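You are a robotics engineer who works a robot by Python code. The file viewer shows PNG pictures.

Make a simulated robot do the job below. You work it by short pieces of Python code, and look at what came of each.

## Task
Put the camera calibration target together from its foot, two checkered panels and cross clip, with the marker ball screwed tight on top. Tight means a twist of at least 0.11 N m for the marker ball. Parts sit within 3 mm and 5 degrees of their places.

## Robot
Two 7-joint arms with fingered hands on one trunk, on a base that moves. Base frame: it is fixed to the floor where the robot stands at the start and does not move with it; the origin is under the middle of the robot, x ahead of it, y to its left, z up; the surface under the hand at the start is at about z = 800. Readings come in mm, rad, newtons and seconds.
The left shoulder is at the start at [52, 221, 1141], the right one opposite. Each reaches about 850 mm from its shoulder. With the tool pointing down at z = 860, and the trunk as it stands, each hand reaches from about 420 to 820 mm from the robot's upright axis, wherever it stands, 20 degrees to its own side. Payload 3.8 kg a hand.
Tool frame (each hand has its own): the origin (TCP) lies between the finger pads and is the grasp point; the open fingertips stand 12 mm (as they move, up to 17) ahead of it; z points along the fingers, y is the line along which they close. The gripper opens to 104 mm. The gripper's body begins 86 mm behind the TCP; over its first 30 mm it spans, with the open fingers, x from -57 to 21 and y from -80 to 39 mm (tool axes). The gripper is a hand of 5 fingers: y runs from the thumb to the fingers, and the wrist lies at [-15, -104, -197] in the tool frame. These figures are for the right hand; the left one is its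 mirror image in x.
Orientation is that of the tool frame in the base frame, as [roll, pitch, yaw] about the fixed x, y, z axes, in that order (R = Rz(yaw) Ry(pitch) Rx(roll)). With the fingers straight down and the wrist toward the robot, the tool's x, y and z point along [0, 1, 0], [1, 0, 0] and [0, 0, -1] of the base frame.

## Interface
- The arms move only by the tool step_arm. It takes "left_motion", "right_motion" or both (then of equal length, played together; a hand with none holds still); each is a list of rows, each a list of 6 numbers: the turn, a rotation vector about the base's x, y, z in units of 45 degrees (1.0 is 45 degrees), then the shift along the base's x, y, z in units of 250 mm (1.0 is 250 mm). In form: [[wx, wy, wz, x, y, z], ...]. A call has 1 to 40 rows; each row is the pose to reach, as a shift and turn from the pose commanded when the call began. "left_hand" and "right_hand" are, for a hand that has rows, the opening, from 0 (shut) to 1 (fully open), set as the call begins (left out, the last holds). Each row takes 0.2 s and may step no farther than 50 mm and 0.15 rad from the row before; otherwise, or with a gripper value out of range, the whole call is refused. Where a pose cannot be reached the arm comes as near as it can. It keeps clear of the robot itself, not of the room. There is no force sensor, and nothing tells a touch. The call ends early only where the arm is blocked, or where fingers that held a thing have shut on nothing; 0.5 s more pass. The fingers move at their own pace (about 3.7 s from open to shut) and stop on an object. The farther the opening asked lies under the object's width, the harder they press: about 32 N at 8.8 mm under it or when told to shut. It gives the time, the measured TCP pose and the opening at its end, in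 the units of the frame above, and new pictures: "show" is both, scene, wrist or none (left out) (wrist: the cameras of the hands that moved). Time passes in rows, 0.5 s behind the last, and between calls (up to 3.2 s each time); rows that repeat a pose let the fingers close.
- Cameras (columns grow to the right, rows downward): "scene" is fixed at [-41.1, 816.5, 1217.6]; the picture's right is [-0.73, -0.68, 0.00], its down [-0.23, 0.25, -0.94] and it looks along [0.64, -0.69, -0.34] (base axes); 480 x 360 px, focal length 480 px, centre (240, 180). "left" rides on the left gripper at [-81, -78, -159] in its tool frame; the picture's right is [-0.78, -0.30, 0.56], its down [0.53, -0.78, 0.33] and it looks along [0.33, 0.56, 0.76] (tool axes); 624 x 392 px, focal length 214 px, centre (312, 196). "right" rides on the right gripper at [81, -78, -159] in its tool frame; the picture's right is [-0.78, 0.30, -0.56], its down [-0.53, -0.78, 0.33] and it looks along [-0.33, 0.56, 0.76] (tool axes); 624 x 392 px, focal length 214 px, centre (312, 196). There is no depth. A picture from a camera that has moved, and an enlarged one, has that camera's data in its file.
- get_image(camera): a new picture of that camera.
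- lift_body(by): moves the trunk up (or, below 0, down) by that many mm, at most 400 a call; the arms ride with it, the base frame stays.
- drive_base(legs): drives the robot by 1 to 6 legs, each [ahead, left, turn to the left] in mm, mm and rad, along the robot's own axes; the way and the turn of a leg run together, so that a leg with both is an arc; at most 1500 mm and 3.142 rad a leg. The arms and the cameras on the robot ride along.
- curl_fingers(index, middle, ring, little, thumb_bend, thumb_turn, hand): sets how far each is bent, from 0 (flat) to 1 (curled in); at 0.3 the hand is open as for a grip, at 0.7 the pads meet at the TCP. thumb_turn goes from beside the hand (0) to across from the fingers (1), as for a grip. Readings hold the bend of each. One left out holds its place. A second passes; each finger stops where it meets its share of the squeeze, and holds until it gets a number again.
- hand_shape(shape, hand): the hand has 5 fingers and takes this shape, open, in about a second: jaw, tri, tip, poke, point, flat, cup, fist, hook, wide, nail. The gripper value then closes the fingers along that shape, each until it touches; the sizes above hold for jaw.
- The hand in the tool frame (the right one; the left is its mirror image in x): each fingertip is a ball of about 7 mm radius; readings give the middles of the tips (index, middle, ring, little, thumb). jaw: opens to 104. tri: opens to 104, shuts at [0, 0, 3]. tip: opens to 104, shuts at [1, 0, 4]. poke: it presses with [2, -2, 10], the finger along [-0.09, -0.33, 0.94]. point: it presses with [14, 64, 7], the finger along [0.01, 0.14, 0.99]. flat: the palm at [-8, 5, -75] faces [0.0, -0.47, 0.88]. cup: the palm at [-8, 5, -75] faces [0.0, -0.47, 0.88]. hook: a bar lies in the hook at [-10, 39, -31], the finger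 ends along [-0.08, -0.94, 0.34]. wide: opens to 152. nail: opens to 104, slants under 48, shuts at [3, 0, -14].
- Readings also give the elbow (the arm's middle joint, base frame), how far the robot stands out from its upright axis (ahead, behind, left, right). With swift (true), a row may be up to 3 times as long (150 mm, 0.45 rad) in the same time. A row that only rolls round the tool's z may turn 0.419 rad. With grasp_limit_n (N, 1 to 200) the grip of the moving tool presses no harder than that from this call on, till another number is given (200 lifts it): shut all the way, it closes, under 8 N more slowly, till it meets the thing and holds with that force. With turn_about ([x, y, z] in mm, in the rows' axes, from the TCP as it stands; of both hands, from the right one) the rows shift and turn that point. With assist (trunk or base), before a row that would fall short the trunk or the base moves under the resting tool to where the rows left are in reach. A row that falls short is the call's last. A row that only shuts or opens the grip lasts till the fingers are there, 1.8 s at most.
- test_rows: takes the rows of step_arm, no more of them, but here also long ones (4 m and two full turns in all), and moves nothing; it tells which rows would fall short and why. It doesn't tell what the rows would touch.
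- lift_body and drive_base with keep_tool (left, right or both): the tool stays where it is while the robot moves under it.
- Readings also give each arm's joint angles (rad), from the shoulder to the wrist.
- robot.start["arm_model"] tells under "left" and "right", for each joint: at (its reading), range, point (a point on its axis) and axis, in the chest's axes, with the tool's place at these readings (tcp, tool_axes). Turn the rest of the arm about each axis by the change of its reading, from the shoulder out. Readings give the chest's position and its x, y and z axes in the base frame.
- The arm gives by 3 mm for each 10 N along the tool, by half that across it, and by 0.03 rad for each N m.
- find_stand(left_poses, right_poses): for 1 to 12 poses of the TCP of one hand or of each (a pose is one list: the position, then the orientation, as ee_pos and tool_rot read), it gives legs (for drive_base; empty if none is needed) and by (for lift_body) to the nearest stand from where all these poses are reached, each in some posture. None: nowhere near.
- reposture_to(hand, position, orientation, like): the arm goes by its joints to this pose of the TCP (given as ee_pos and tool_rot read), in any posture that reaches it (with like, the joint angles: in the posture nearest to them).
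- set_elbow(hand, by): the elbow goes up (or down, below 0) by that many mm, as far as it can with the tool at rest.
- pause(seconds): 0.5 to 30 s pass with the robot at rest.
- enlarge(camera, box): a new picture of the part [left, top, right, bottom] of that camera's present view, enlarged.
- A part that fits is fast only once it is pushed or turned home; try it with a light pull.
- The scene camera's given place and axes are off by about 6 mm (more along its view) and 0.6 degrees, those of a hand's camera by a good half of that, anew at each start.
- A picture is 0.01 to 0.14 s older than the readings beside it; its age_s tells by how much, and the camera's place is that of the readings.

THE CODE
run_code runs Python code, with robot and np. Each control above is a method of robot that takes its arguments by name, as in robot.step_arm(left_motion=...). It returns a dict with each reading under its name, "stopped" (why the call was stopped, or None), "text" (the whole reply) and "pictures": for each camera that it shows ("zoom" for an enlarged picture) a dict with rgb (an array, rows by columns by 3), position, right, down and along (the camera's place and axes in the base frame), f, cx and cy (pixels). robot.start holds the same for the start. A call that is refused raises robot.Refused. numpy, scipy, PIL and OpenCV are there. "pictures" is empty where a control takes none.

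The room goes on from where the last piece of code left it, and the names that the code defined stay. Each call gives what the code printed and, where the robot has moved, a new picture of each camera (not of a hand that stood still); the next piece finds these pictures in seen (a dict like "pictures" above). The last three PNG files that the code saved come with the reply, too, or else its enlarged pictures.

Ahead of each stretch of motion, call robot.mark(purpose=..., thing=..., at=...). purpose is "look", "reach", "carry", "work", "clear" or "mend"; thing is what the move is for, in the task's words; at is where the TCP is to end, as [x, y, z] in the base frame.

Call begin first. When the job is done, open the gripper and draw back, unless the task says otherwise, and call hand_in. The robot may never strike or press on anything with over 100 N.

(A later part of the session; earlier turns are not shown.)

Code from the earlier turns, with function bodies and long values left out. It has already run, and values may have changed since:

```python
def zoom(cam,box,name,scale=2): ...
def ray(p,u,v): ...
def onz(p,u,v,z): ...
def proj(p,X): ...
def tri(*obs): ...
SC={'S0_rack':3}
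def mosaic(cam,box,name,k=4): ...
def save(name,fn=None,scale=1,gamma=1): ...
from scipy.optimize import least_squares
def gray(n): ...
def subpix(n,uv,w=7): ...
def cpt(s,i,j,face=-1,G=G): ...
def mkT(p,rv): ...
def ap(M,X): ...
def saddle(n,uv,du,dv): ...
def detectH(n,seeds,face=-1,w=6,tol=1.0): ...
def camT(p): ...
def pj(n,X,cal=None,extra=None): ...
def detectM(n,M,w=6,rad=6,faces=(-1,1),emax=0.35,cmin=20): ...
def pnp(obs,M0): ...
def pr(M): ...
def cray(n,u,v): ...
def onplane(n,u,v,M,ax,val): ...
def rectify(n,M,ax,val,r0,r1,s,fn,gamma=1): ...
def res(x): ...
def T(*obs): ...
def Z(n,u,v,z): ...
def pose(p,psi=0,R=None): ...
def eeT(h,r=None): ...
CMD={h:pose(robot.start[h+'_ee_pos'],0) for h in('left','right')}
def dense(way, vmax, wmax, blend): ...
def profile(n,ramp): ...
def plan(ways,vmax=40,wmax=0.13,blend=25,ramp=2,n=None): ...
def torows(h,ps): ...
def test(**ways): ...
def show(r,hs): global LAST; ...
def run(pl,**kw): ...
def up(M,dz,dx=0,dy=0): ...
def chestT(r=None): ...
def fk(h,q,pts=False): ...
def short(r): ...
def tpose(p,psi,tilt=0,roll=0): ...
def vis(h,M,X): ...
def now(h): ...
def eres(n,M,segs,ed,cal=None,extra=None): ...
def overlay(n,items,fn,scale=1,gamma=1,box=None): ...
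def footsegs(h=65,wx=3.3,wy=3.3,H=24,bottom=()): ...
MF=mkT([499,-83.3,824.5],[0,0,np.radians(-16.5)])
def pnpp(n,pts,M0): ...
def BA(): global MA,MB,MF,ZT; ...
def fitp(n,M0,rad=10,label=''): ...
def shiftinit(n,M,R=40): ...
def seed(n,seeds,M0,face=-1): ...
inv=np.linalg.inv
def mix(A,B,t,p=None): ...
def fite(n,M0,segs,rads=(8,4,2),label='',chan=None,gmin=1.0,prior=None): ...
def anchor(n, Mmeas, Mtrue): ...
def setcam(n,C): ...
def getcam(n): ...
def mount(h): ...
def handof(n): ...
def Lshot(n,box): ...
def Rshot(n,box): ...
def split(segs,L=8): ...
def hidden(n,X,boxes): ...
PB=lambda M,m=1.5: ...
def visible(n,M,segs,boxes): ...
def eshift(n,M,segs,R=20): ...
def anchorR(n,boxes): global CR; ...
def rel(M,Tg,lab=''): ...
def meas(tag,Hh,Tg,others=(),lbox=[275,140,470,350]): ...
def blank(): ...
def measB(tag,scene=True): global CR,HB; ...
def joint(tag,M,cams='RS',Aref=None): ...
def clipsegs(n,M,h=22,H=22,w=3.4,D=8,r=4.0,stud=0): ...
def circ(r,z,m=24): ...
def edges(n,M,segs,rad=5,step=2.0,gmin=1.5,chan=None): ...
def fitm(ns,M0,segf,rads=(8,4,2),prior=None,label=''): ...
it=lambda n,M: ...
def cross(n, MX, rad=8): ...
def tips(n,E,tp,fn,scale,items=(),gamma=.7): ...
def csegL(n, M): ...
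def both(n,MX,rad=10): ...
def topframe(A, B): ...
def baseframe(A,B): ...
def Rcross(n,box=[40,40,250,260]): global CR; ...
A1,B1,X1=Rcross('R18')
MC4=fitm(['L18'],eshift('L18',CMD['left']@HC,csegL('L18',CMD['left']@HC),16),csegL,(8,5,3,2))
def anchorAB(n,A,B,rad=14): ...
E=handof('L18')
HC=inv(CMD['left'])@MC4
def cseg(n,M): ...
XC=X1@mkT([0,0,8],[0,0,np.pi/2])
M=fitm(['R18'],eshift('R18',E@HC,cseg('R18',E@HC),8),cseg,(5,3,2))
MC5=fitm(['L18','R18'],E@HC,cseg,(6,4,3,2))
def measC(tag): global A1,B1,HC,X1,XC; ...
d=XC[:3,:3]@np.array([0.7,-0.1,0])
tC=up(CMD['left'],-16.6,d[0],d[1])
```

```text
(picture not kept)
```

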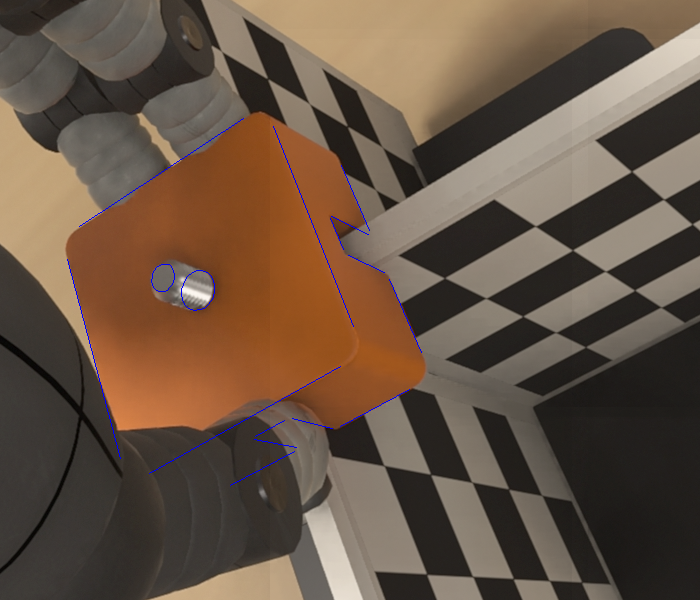

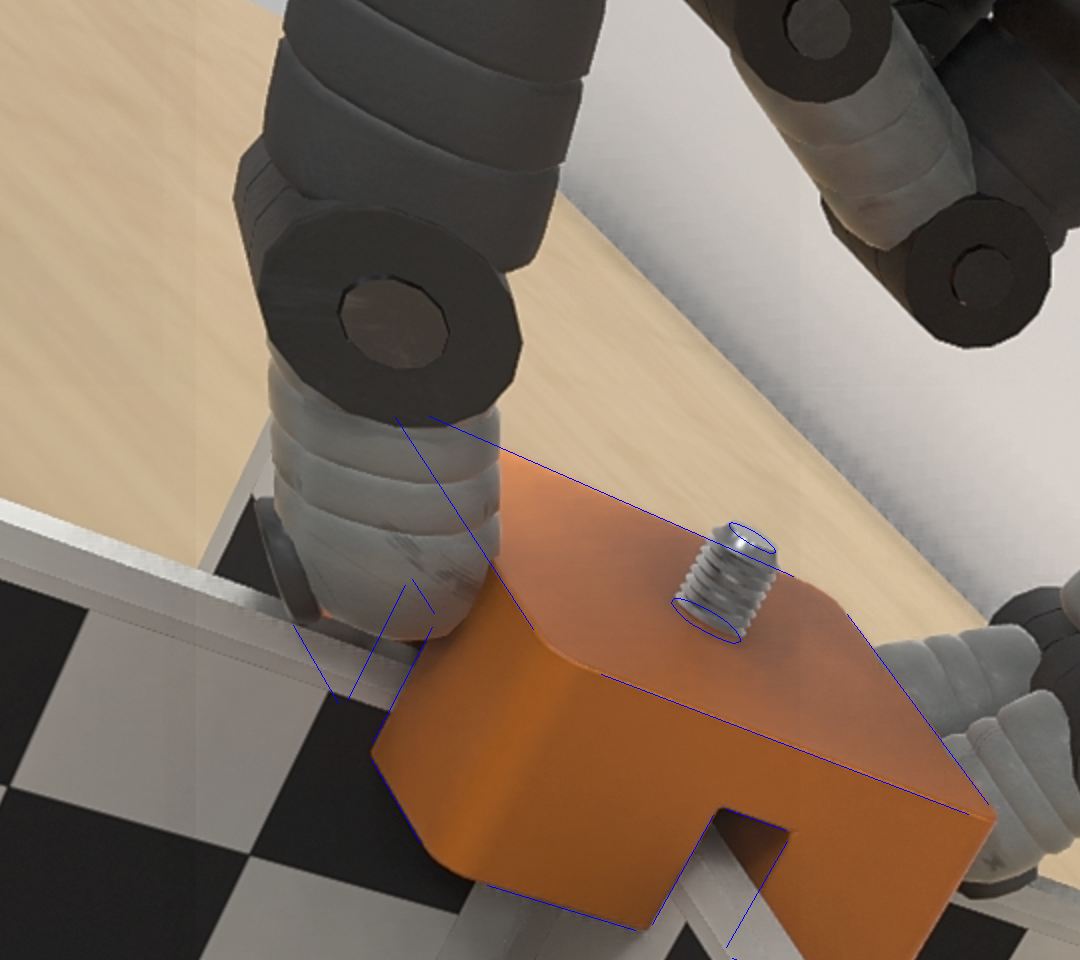

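```python
robot.mark(purpose='reach',thing='cross clip',at=up(tC,21)[:3,3].round(1).tolist())
r=run({'left':[up(tC,5)]},left_hand=0.47)
r=run({'left':[up(tC,z) for z in(10,17,21)]})
def csegR(n,M): return split(clipsegs(n,M),5)
A1,B1,X1=Rcross('R21');XC=X1@mkT([0,0,8],[0,0,np.pi/2])
blank();overlay('R21',it('R21',XC),'c',2,.8,box=[540,120,1080,600])
```

```text
rows 1 t 54.5 stopped None
left [500.6 -82.3 945.3] [179.74   0.17  75.17] err [-0.1   1.1   2.47] [0.11 0.14 0.  ] w 48.8 
  q [1.449, 0.274, -1.302, 1.778, 0.754, -1.536, 1.122] elbow [333.4, 271.5, 1069.9]
rows 3 t 55.5 stopped None
left [498.9 -83.4 960.7] [179.74   0.17  75.06] err [-1.8  -0.    1.87] [ 0.11  0.14 -0.11] w 48.6 
  q [1.468, 0.269, -1.278, 1.78, 0.777, -1.56, 1.112] elbow [333.7, 269.5, 1074.2]
cross R21 [15, 17] [498.51 -82.74 824.1 ] [ -0.12  -0.01 -14.92] 0.301
foot seen at [497.94 -83.21 824.2 ] [ -0.     0.   -14.92]
A top [-0.73  0.68 -0.02] [-0.34  0.   -0.03] bottom [[-65.73, -0.01, -120.02], [-0.73, -0.04, -120.02], [64.27, -0.07, -120.02]]
B top [-0.33 -0.86  0.02] [0.43 0.   0.03] bottom [[-65.33, 0.02, -119.98], [-0.33, 0.04, -119.98], [64.67, 0.07, -119.98]]
crossing in foot frame [  0.68   0.86 108.  ] [-0.  0.  0.]
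at 56 s; pictures: scene, left, a.png, c.png
```

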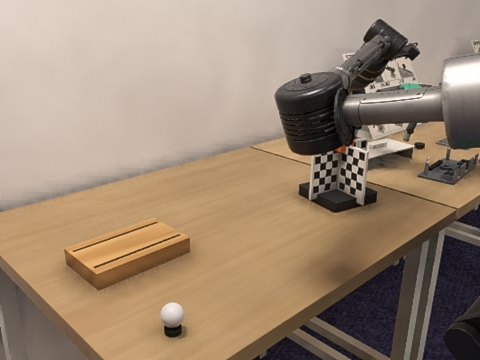

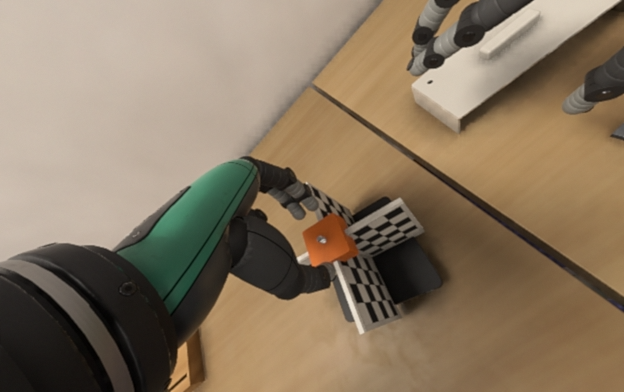

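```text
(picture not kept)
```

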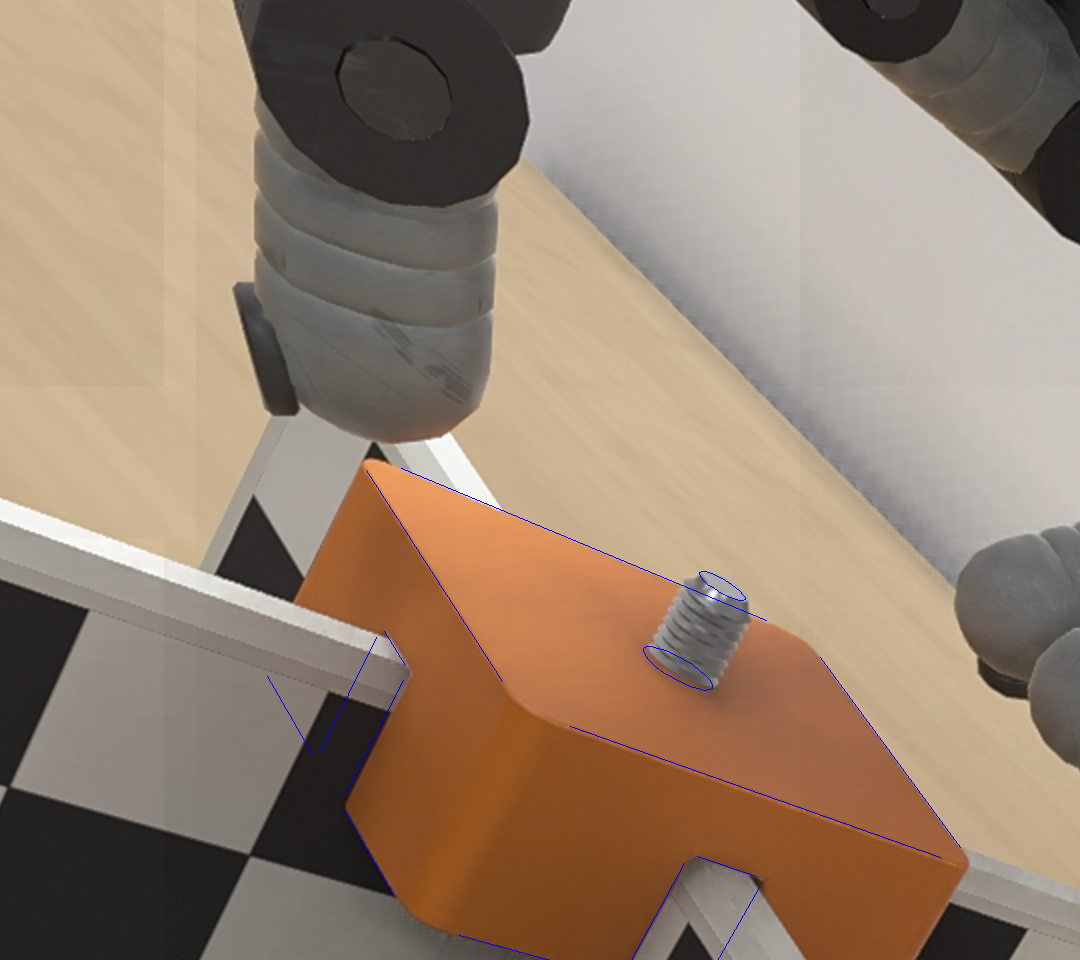

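```python
robot.mark(purpose='work',thing='cross clip',at=up(tC,7)[:3,3].round(1).tolist())
r=run({'left':[up(tC,z) for z in(20.5,20,19,18,17,16,14.5,12.5,10,8,6.5)]},left_hand=0.13);print(r['left_fingertips'])
A1,B1,X1=Rcross('R22');XC=X1@mkT([0,0,8],[0,0,np.pi/2])
blank();overlay('R22',it('R22',XC),'c',2,.8,box=[540,120,1080,600])
```

```text
rows 11 t 58.8 stopped None
left [499.6 -84.4 951.9] [179.62   0.34  74.94] err [-1.1  -1.    7.57] [-0.08  0.08 -0.23] w 13.3 
  q [1.45, 0.269, -1.286, 1.778, 0.757, -1.545, 1.117] elbow [331.7, 270.9, 1073.6]
[[-8.3, 14.0, 3.8], [9.0, 13.7, 3.5], [24.8, -7.0, -55.7], [36.5, -8.2, -62.0], [-0.1, -13.8, 3.0]]
cross R22 [15, 17] [499.39 -83.07 823.9 ] [ -0.12   0.06 -14.87] 0.288
foot seen at [498.84 -83.33 823.97] [  0.     0.05 -14.94]
A top [-0.58  0.97 -0.  ] [-0.49  0.   -0.02] bottom [[-65.58, -0.02, -120.0], [-0.58, -0.05, -120.0], [64.42, -0.08, -120.0]]
B top [-0.43 -0.61 -0.  ] [0.31 0.   0.02] bottom [[-65.43, 0.01, -120.0], [-0.43, 0.03, -120.0], [64.57, 0.06, -120.0]]
crossing in foot frame [  0.97   0.61 108.  ] [ 0.  0. -0.]
at 59 s; pictures: scene, left, a.png, c.png
```

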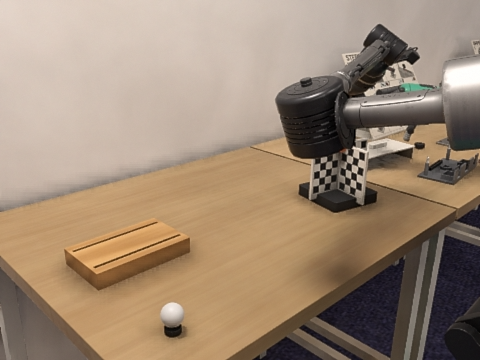

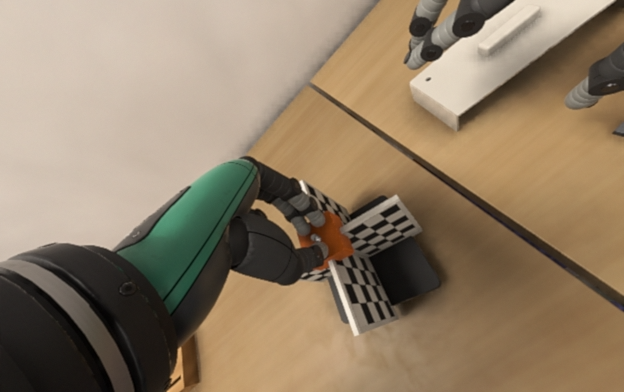

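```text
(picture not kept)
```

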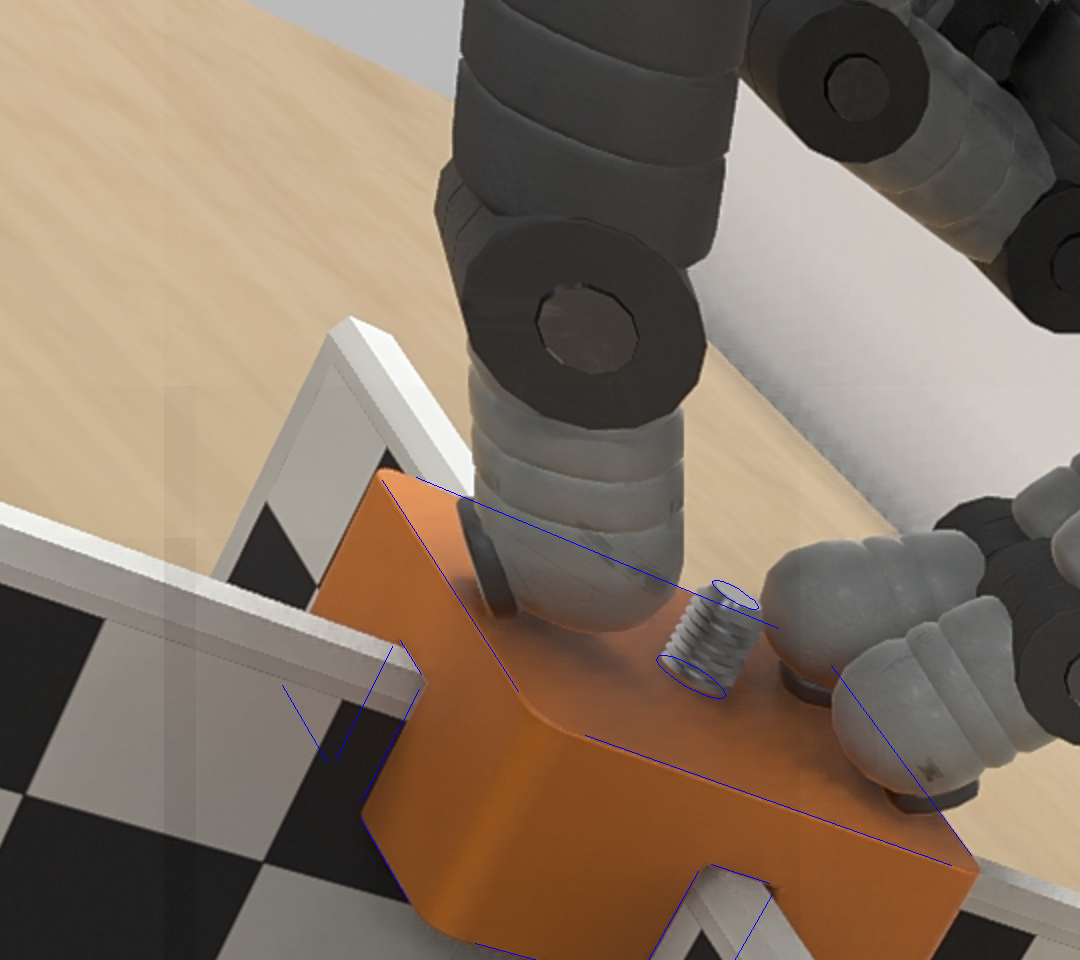

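```python
BALL=np.array([391.0,485.3,828.2]);OB=np.array([0.4,0.6,3.3])
def atball(X,psi,ob=None):
    M=pose([0,0,0],psi);M[:3,3]=np.asarray(X)-M[:3,:3]@(OB if ob is None else ob);return M
gM=atball(BALL,0);c=CMD['left']
pl=plan({'left':[up(c,45),mix(c,gM,.3,[470,70,985]),up(gM,75),gM]},vmax=42,blend=30,ramp=4)
print(np.array([p[:3,3] for p in pl['left']]).round().tolist())
s=short(test(**pl));print(s)
top=XC[:3,3]+[0,0,37]
print(short(test(left=[up(gM,70),gM,up(gM,100),up(atball(top,70),30)]+[atball(top,x) for x in range(70,-171,-15)])))
if not s:
    robot.mark(purpose='reach',thing='marker ball',at=gM[:3,3].round(1).tolist())
    r=run(pl,left_hand=0.47);print(r['left_fingertips'])
```

```text
[[501.0, -83.0, 949.0], [501.0, -83.0, 964.0], [498.0, -71.0, 985.0], [491.0, -37.0, 988.0], [484.0, 2.0, 987.0], [476.0, 42.0, 986.0], [468.0, 81.0, 982.0], [460.0, 120.0, 975.0], [453.0, 159.0, 968.0], [445.0, 198.0, 961.0], [438.0, 237.0, 953.0], [430.0, 276.0, 946.0], [423.0, 315.0, 939.0], [416.0, 354.0, 931.0], [408.0, 393.0, 924.0], [401.0, 432.0, 917.0], [393.0, 470.0, 907.0], [390.0, 485.0, 877.0], [390.0, 485.0, 852.0], [390.0, 485.0, 837.0], [390.0, 485.0, 831.0]]
[]
['row 21 (row 21: joint 6 at its end (1 is at the shoulder); short by 0.0 mm and 0.122 rad; the last pose is in reach with the trunk moved by -50.0 mm; with assist the robot looks for a place from which the rows are in reach)']
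rows 21 t 63.5 stopped None
left [389.7 484.2 830.3] [-179.79   -0.06   89.78] err [-0.7 -0.7 -1.2] [ 0.06  0.21 -0.22] w 49.5 
  q [1.073, 1.925, -1.414, 2.025, 1.405, -0.435, 0.243] elbow [-3.2, 504.0, 1185.7]
[[-8.5, 30.3, 4.6], [9.3, 31.8, 4.3], [24.8, -7.0, -55.7], [36.5, -8.2, -62.0], [-0.1, -32.5, 3.5]]
at 63 s; pictures: scene, left
```

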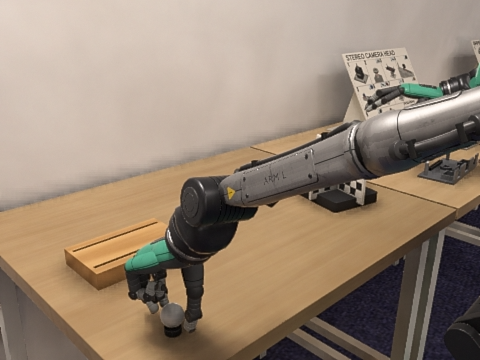

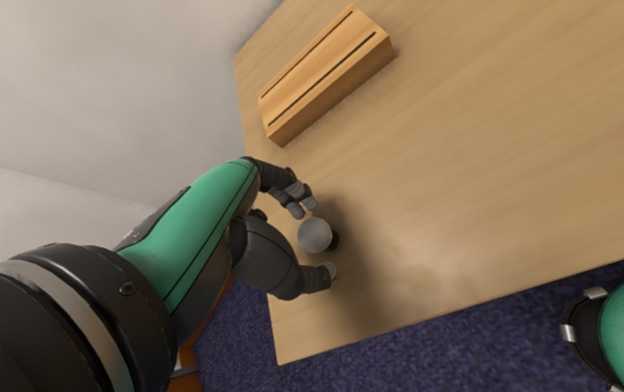

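```python
def silh(n,X,r,m=40):
    o=getcam(n)[:3,3];d=np.asarray(X)-o;L=np.linalg.norm(d);d/=L;a=np.cross(d,[0,0,1]);a/=np.linalg.norm(a);b=np.cross(d,a)
    c=X-d*r*r/L;rr=r*np.sqrt(1-r*r/L/L);t=np.linspace(0,2*np.pi,m+1);p=c+rr*(np.cos(t)[:,None]*a+np.sin(t)[:,None]*b);return list(zip(p[:-1],p[1:]))
I4=np.eye(4)
def fitball(ns,X0,r=16,rads=(14,7,4,2),free=False,prior=None):
    X=np.array(X0,float)
    for rad in rads:
        R_=[cray(n,*e[2]) for n in ns for e in edges(n,I4,silh(n,X,r),rad,gmin=3)]
        O=np.array([a for a,b in R_]);D=np.array([b for a,b in R_])
        def res(x):
            v=x[:3]-O;e=(np.linalg.norm(np.cross(v,D),axis=1)-(x[3] if free else r))/(.015*rad);e=np.sign(e)*np.sqrt(np.log1p(e*e))
            return e if prior is None else np.r_[e,(x[:3]-X0)/prior]
        s=least_squares(res,np.r_[X,r] if free else X);X=s.x[:3];r=s.x[3] if free else r
    print('ball',ns,len(O),X,round(r,2),np.median(abs(s.fun)).round(2));return X
Lshot('L23',[275,190,379,295]);mosaic('scene',[135,280,215,345],'S23',6)
SC['S0_ball']=2
Xs=fitball(['S0_ball','L0_ball'],BALL,free=True,rads=(6,4,2))
X=fitball(['L23'],BALL,prior=np.array([3,3,.3]));print('in hand',ap(inv(CMD['left']),X))
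def ballit(n,X,R=np.eye(3)): return [(I4,silh(n,X,16),'blue'),(pose(X,R=R),circ(12,-28)+circ(12,-19),'red')]
tp=[r['left_fingertips'][i] for i in(0,1,4)]
tips('L23',CMD['left'],tp,'a',1.5,ballit('L23',X));tips('S23',CMD['left'],tp,'b',2,ballit('S23',Xs));overlay('S0_ball',ballit('S0_ball',Xs),'c',2,.5)
```

```text
ball ['S0_ball', 'L0_ball'] 141 [391.159 485.257 828.16 ] 15.93 1.44
ball ['L23'] 80 [392.225 485.306 827.85 ] 16 0.99
in hand [0.406 1.825 3.65 ]
at 63 s; pictures: a.png, b.png, c.png
```

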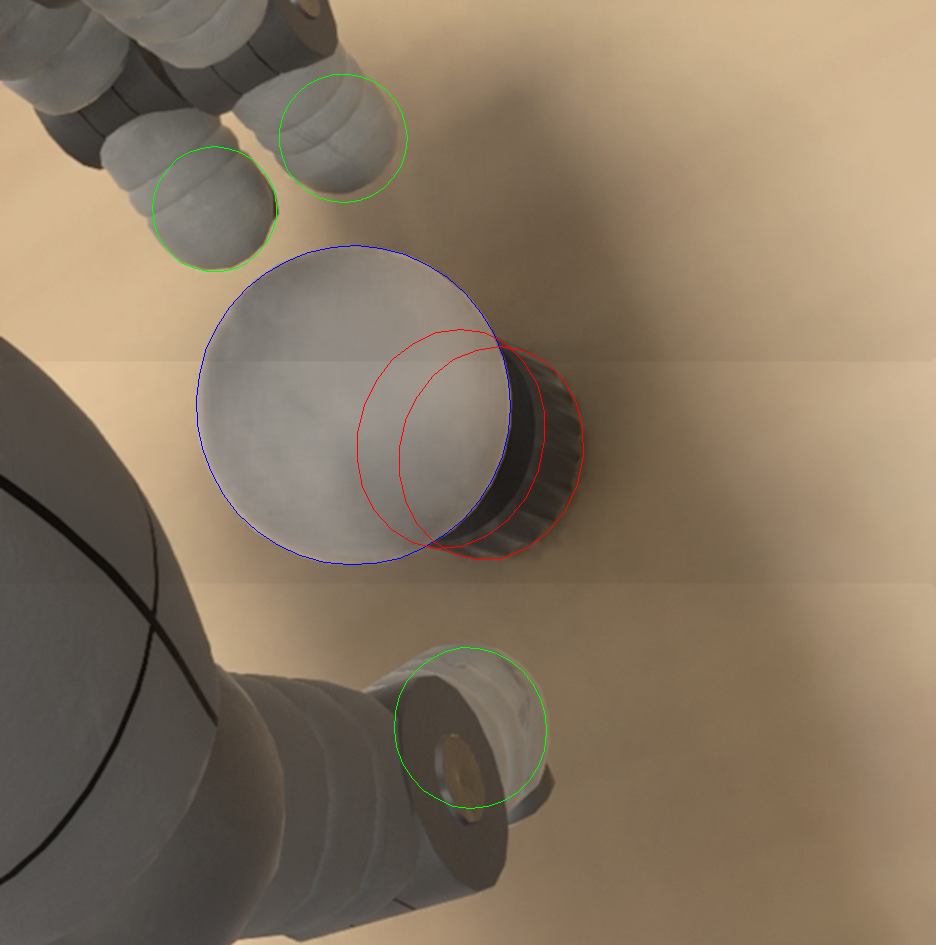

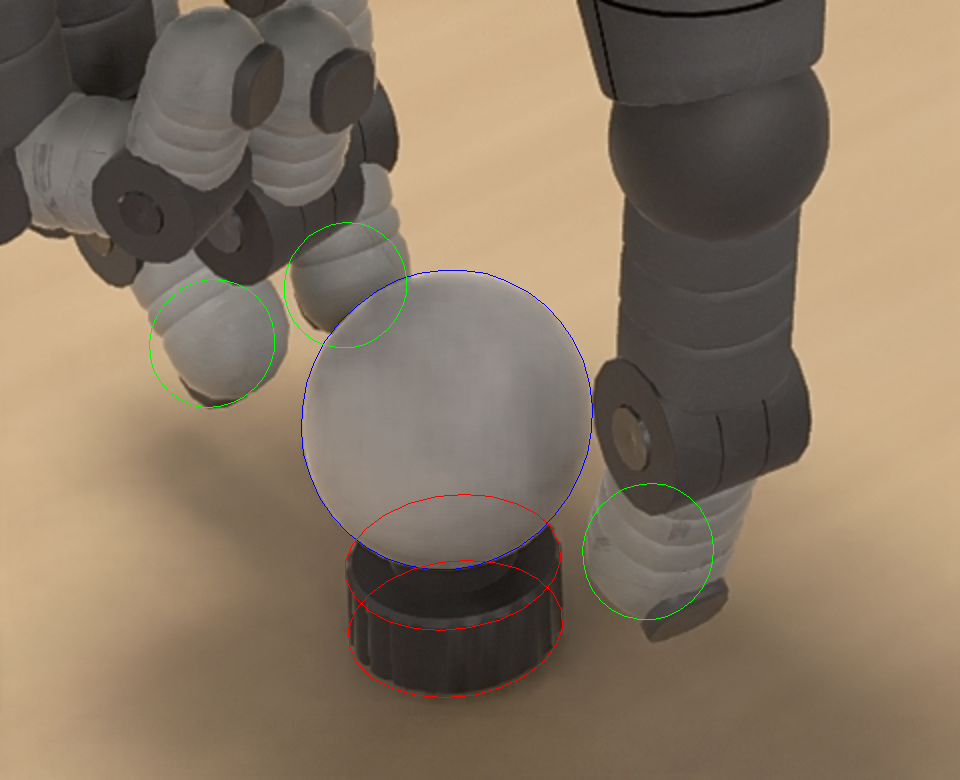

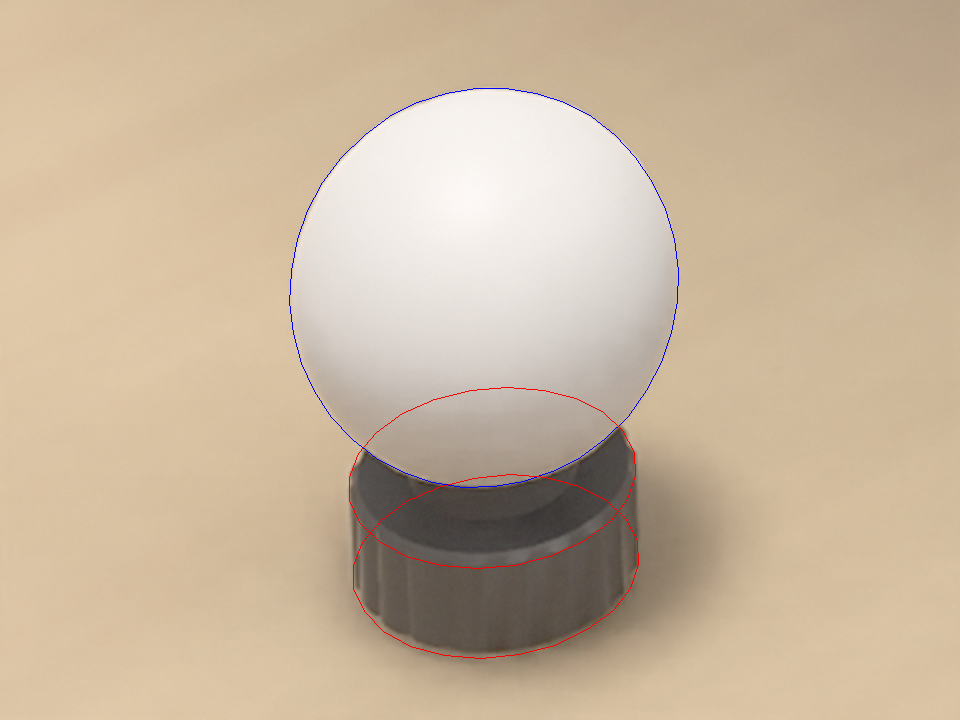

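```python
r=run({'left':[CMD['left']]},left_hand=0.0,grasp_limit_n=20);print(r['left_fingertips'])
Lshot('L24',[275,190,379,295]);mosaic('scene',[135,280,215,345],'S24',6)
X=fitball(['L24'],X,prior=np.array([3,3,.5]));print('in hand',ap(inv(CMD['left']),X))
Xs2=fitball(['S24'],Xs,prior=np.array([1,1,.5]),rads=(7,4,2))
tp=[r['left_fingertips'][i] for i in(0,1,4)]
tips('L24',CMD['left'],tp,'a',1.5,ballit('L24',X));tips('S24',CMD['left'],tp,'b',2,ballit('S24',Xs2))
```

```text
rows 1 t 65.2 stopped None
left [389.8 484.2 830.5] [-179.79   -0.06   89.84] err [-0.6 -0.7 -1. ] [ 0.06  0.21 -0.16] w 24.8 
  q [1.073, 1.925, -1.412, 2.025, 1.403, -0.436, 0.244] elbow [-3.2, 504.0, 1185.7]
[[-9.0, 17.1, 4.0], [9.3, 17.8, 4.5], [24.7, -7.0, -60.4], [35.7, -7.7, -66.1], [-0.3, -21.1, 2.6]]
ball ['L24'] 63 [388.885 485.684 827.963] 16 1.06
in hand [ 0.784 -1.515  3.537]
ball ['S24'] 59 [389.34  484.697 827.098] 16 1.24
at 65 s; pictures: scene, left, a.png, b.png
```

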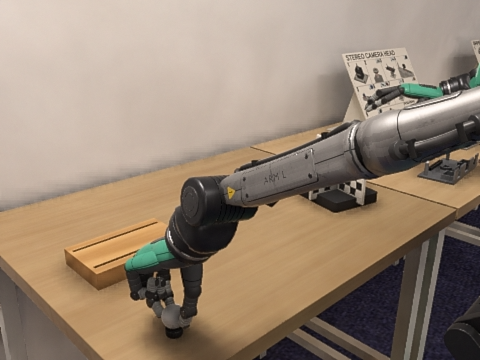

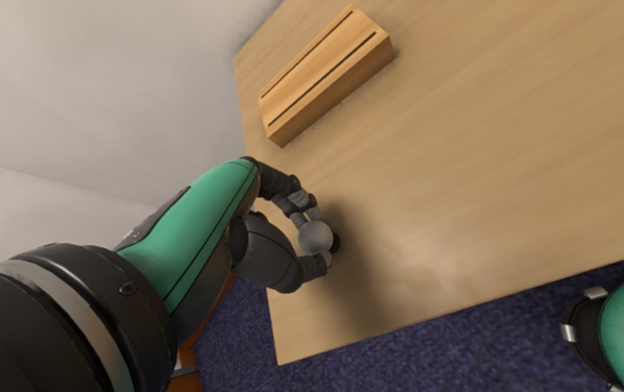

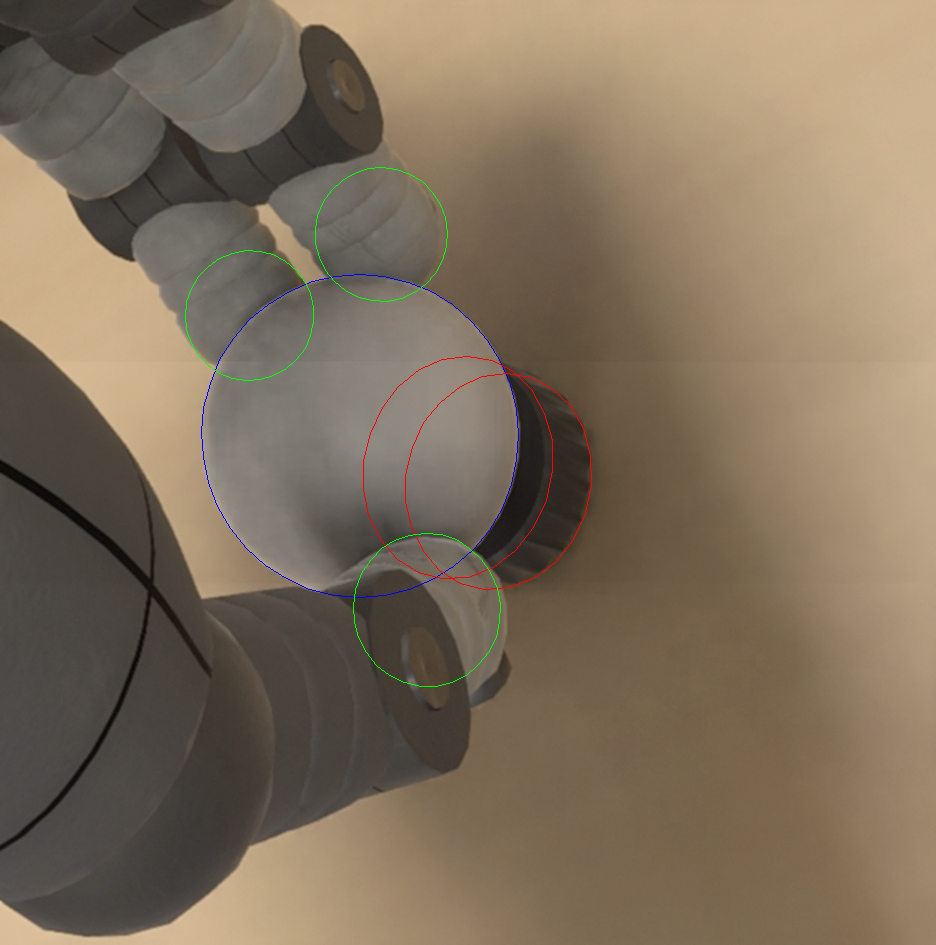

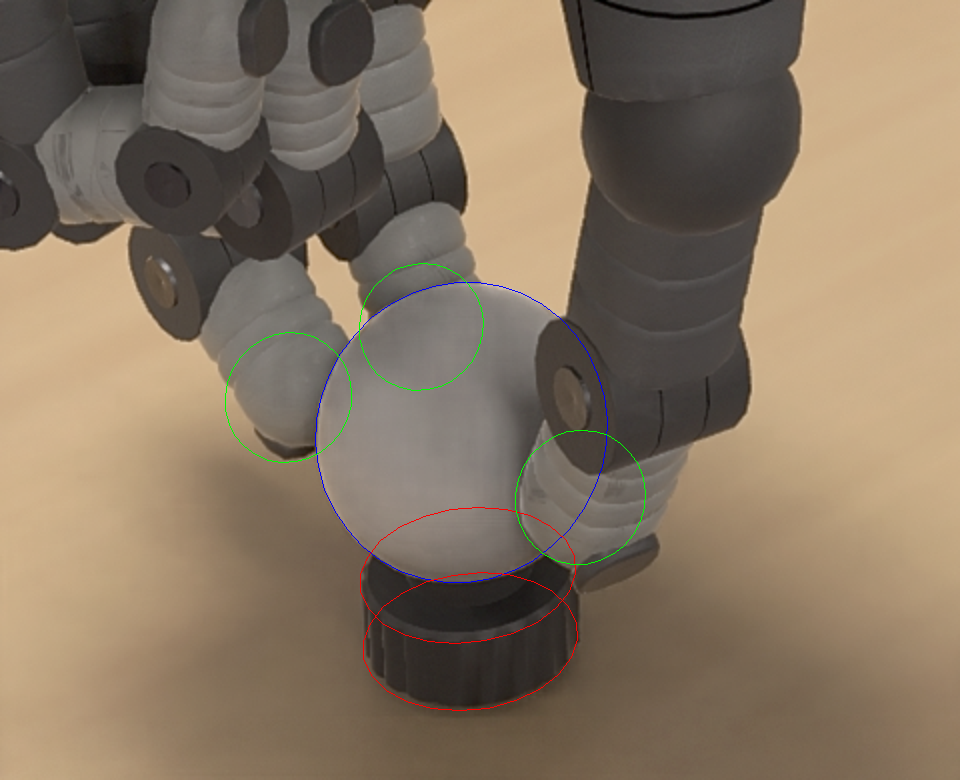

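```python
OB=np.array([0.8,-0.9,3.5]);c=CMD['left']
STUD=ap(MF,[0.7,0.8,116])
hM=atball(STUD+[0,0,42],70)
pl=plan({'left':[up(c,55),mix(c,hM,.7,[470,75,1000]),up(hM,18,-3,12),hM]},vmax=38,blend=26,ramp=4)
s=short(test(**pl));print(s)
if not s:
    robot.mark(purpose='carry',thing='marker ball',at=up(hM,-7)[:3,3].round(1).tolist())
    r=run(pl);print(r['left_fingertips']);print(r.get("left joints allow a turn about the tool's z of"))
```

```text
[]
rows 21 t 69.8 stopped None
left [500.2 -80.6 988.6] [179.91  -0.06 159.91] err [0.35 1.44 2.87] [ 0.11  0.02 -0.09] w 22.6 
  q [1.958, -0.222, -1.737, 1.077, 1.466, -2.0, 2.41] elbow [324.5, 128.8, 1201.0]
[[-8.2, 17.3, 4.0], [9.3, 17.8, 4.5], [24.5, -3.8, -65.9], [37.2, -5.5, -71.6], [0.2, -20.9, 3.7]]
[4.014, -0.349]
at 70 s; pictures: scene, left
```

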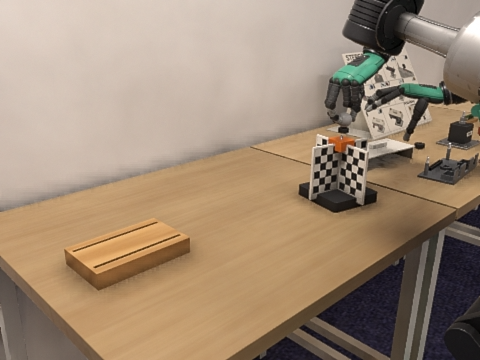

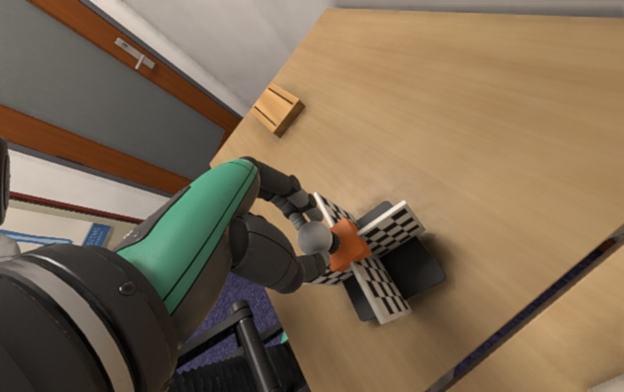

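```python
A1,B1,X1=Rcross('R25',[40,30,260,260]);XC=X1@mkT([0,0,8],[0,0,np.pi/2])
Lshot('L25',[270,130,480,385])
X=ap(CMD['left'],OB)
blank();overlay('L25',ballit('L25',X)+it('L25',XC),'b',1,.7,box=[50,250,950,1150]);overlay('R25',ballit('R25',X)+it('R25',XC),'c',2,.7,box=[560,100,1160,660])
```

```text
cross R25 [15, 17] [497.88 -82.54 824.16] [ -0.14  -0.03 -14.99] 0.35
foot seen at [497.17 -82.94 824.37] [ -0.01  -0.03 -14.93]
A top [-0.62  0.74 -0.04] [-0.37  0.   -0.04] bottom [[-65.62, 0.01, -120.03], [-0.62, -0.04, -120.03], [64.38, -0.08, -120.03]]
B top [-0.42 -0.57  0.03] [0.28 0.   0.04] bottom [[-65.42, -0.02, -119.97], [-0.42, 0.03, -119.97], [64.58, 0.07, -119.97]]
crossing in foot frame [  0.74   0.57 108.  ] [0. 0. 0.]
at 70 s; pictures: a.png, b.png, c.png
```

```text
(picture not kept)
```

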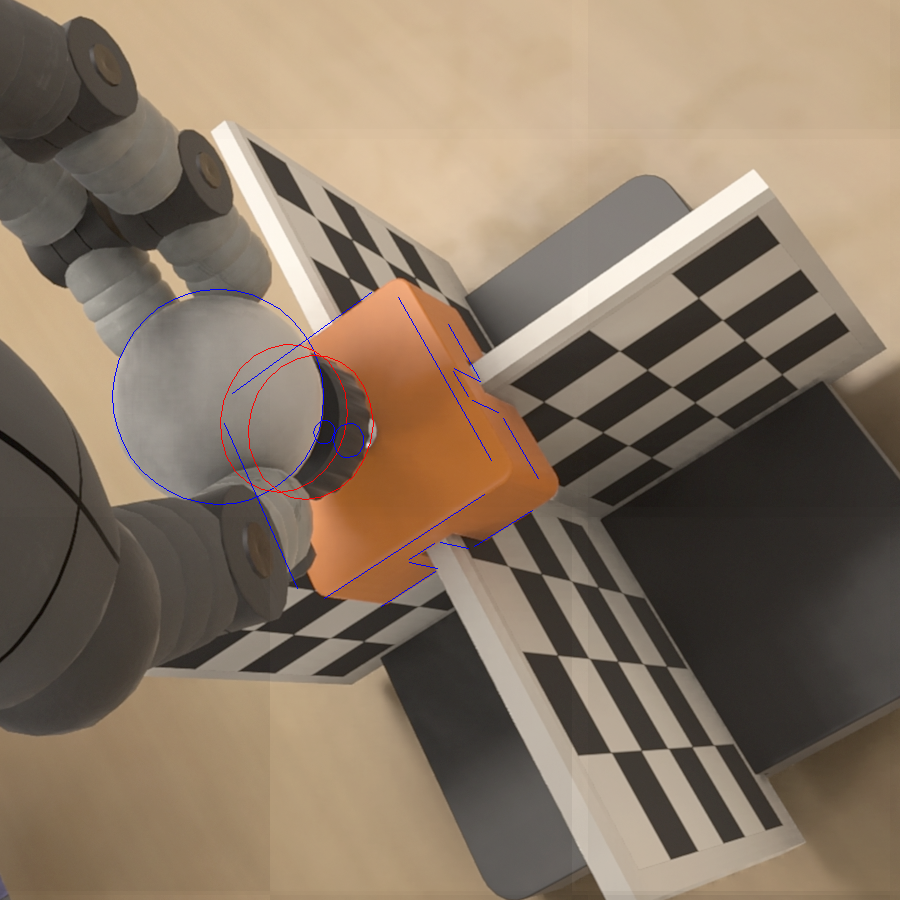

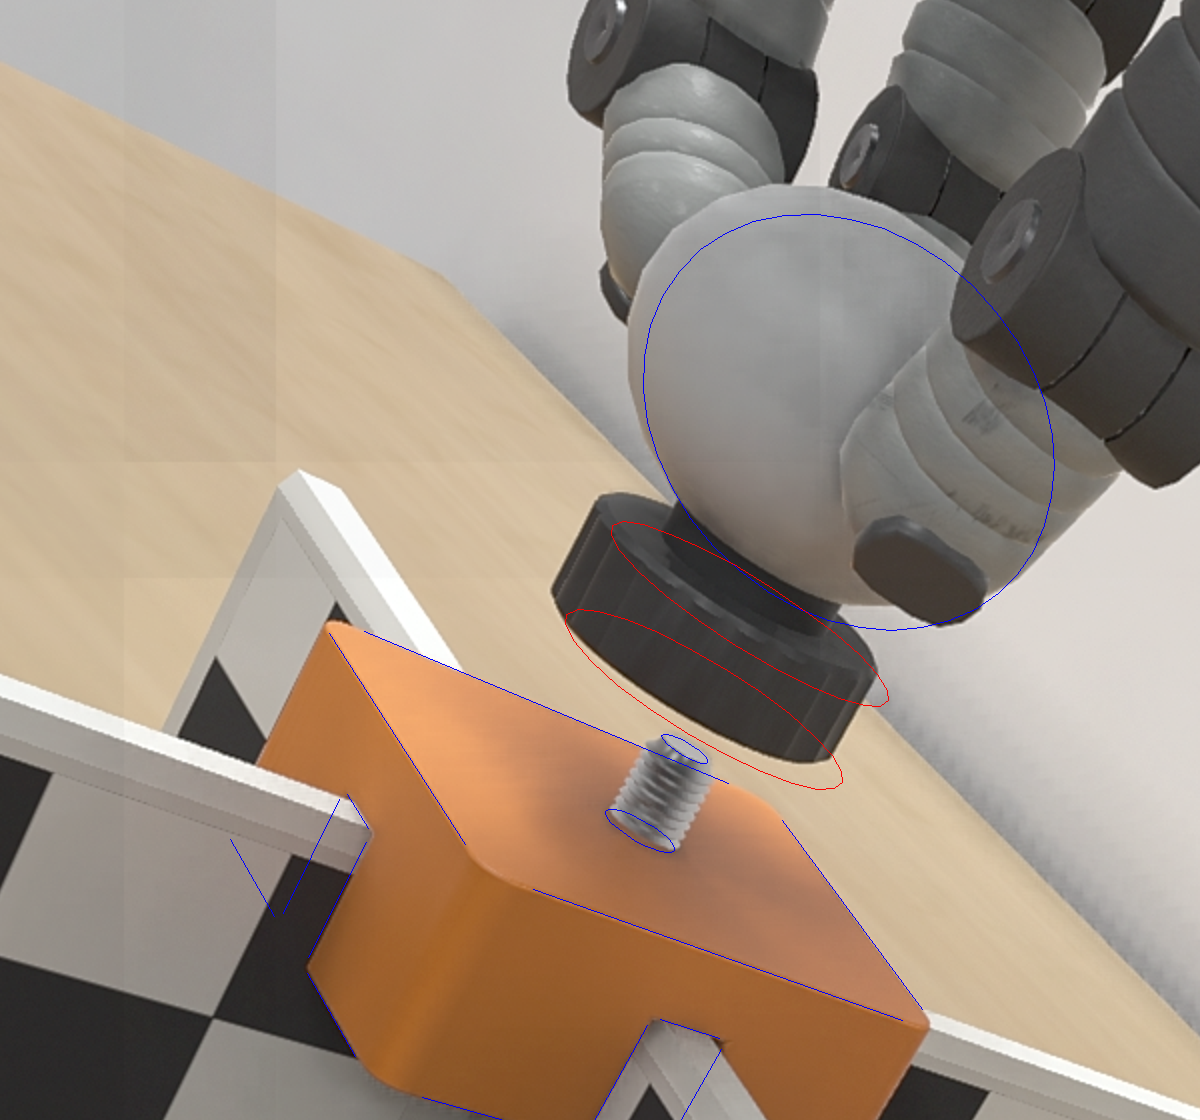

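```python
def marksegs(n,M):
    Mi=inv(M);cp=ap(Mi,getcam(n)[:3,3]);a0=np.arctan2(cp[1],cp[0]);da=np.arccos(11.9/np.hypot(*cp[:2]))
    s=[(ap(Mi,a),ap(Mi,b)) for a,b in silh(n,M[:3,3],15.9)]
    pt=lambda a,z,r=11.9:np.array([r*np.cos(a),r*np.sin(a),z])
    if n[0]!='L':
        for k in(-1,1): s+=split([(pt(a0+k*da,-26.5),pt(a0+k*da,-19.5))],1.2)
    t=np.linspace(a0-da*.9,a0+da*.9,25);s+=[(pt(a,-27.4,11.8),pt(b,-27.4,11.8)) for a,b in zip(t[:-1],t[1:])]
    return s
def Scross(n):
    mosaic('scene',[295,92,385,215],n,6);anchorAB(n,A1,B1,8)
def anchorL(n,rad=24):
    # first guess from the clip, then the checker corners
    sg=clipsegs(n,XC);M=eshift(n,XC,sg,rad);anchor(n,M,XC);anchorAB(n,A1,B1,12);E=handof(n);print('true hand',pr(E),'cmd',pr(CMD['left']),'diff',(E[:3,3]-CMD['left'][:3,3]).round(2));return E
E=anchorL('L25');Scross('S25')
MM=fitm(['L25','R25','S25'],pose(ap(E,[0.8,-1.5,3.5]),R=np.eye(3)),marksegs,(12,7,4,3,2),prior=np.r_[9,9,9,1,1,.001])
CL=fitm(['L25','R25','S25'],XC,clipsegs,(4,3,2));print('clip',pr(inv(XC)@CL))
print('ball-stud',MM[:3,3]-CL[:3,3],'nut bottom',ap(MM,[0,0,-28])-CL[:3,3],'in hand',ap(inv(E),MM[:3,3]),inv(E)[:3,:3]@MM[:3,2])
mi=lambda n,M:[(M,marksegs(n,M),'red')]+it(n,CL)
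overlay('L25',mi('L25',MM),'a',1.5,.7,box=[50,400,650,900]);overlay('R25',mi('R25',MM),'b',1.5,.7,box=[560,100,1160,660]);overlay('S25',mi('S25',MM),'c',3,.7,box=[150,50,450,380])
```

```text
L25 18 [498.65 -82.54 931.86] [  -0.16   -0.1  -104.81] 0.044
anchored L25 [18, 18] 0.151
true hand [497.59 -82.04 987.13] [179.87  -0.2  159.91] cmd [499.85 -82.04 985.73] [180.   0. 160.] diff [-2.27 -0.    1.4 ]
 S25 15 [499.18 -83.2  932.17] [  -0.44    0.02 -104.72] 0.148
anchored S25 [15, 15] 0.128
 ['L25', 'R25', 'S25'] [107, 122, 136] [495.87 -82.86 983.69] [ 0.64 -0.99 -0.01] med 0.409
 ['L25', 'R25', 'S25'] [83, 94, 96] [498.92 -82.89 940.06] [-0.04 -0.15 74.89] med 0.272
clip [ 0.   -0.16 -0.17] [-0.04 -0.15 -0.19]
ball-stud [-3.052  0.031 43.624] nut bottom [-2.568  0.343 15.63 ] in hand [ 1.322 -1.359  3.447] [ 0.016 -0.014 -1.   ]
at 70 s; pictures: a.png, b.png, c.png
```

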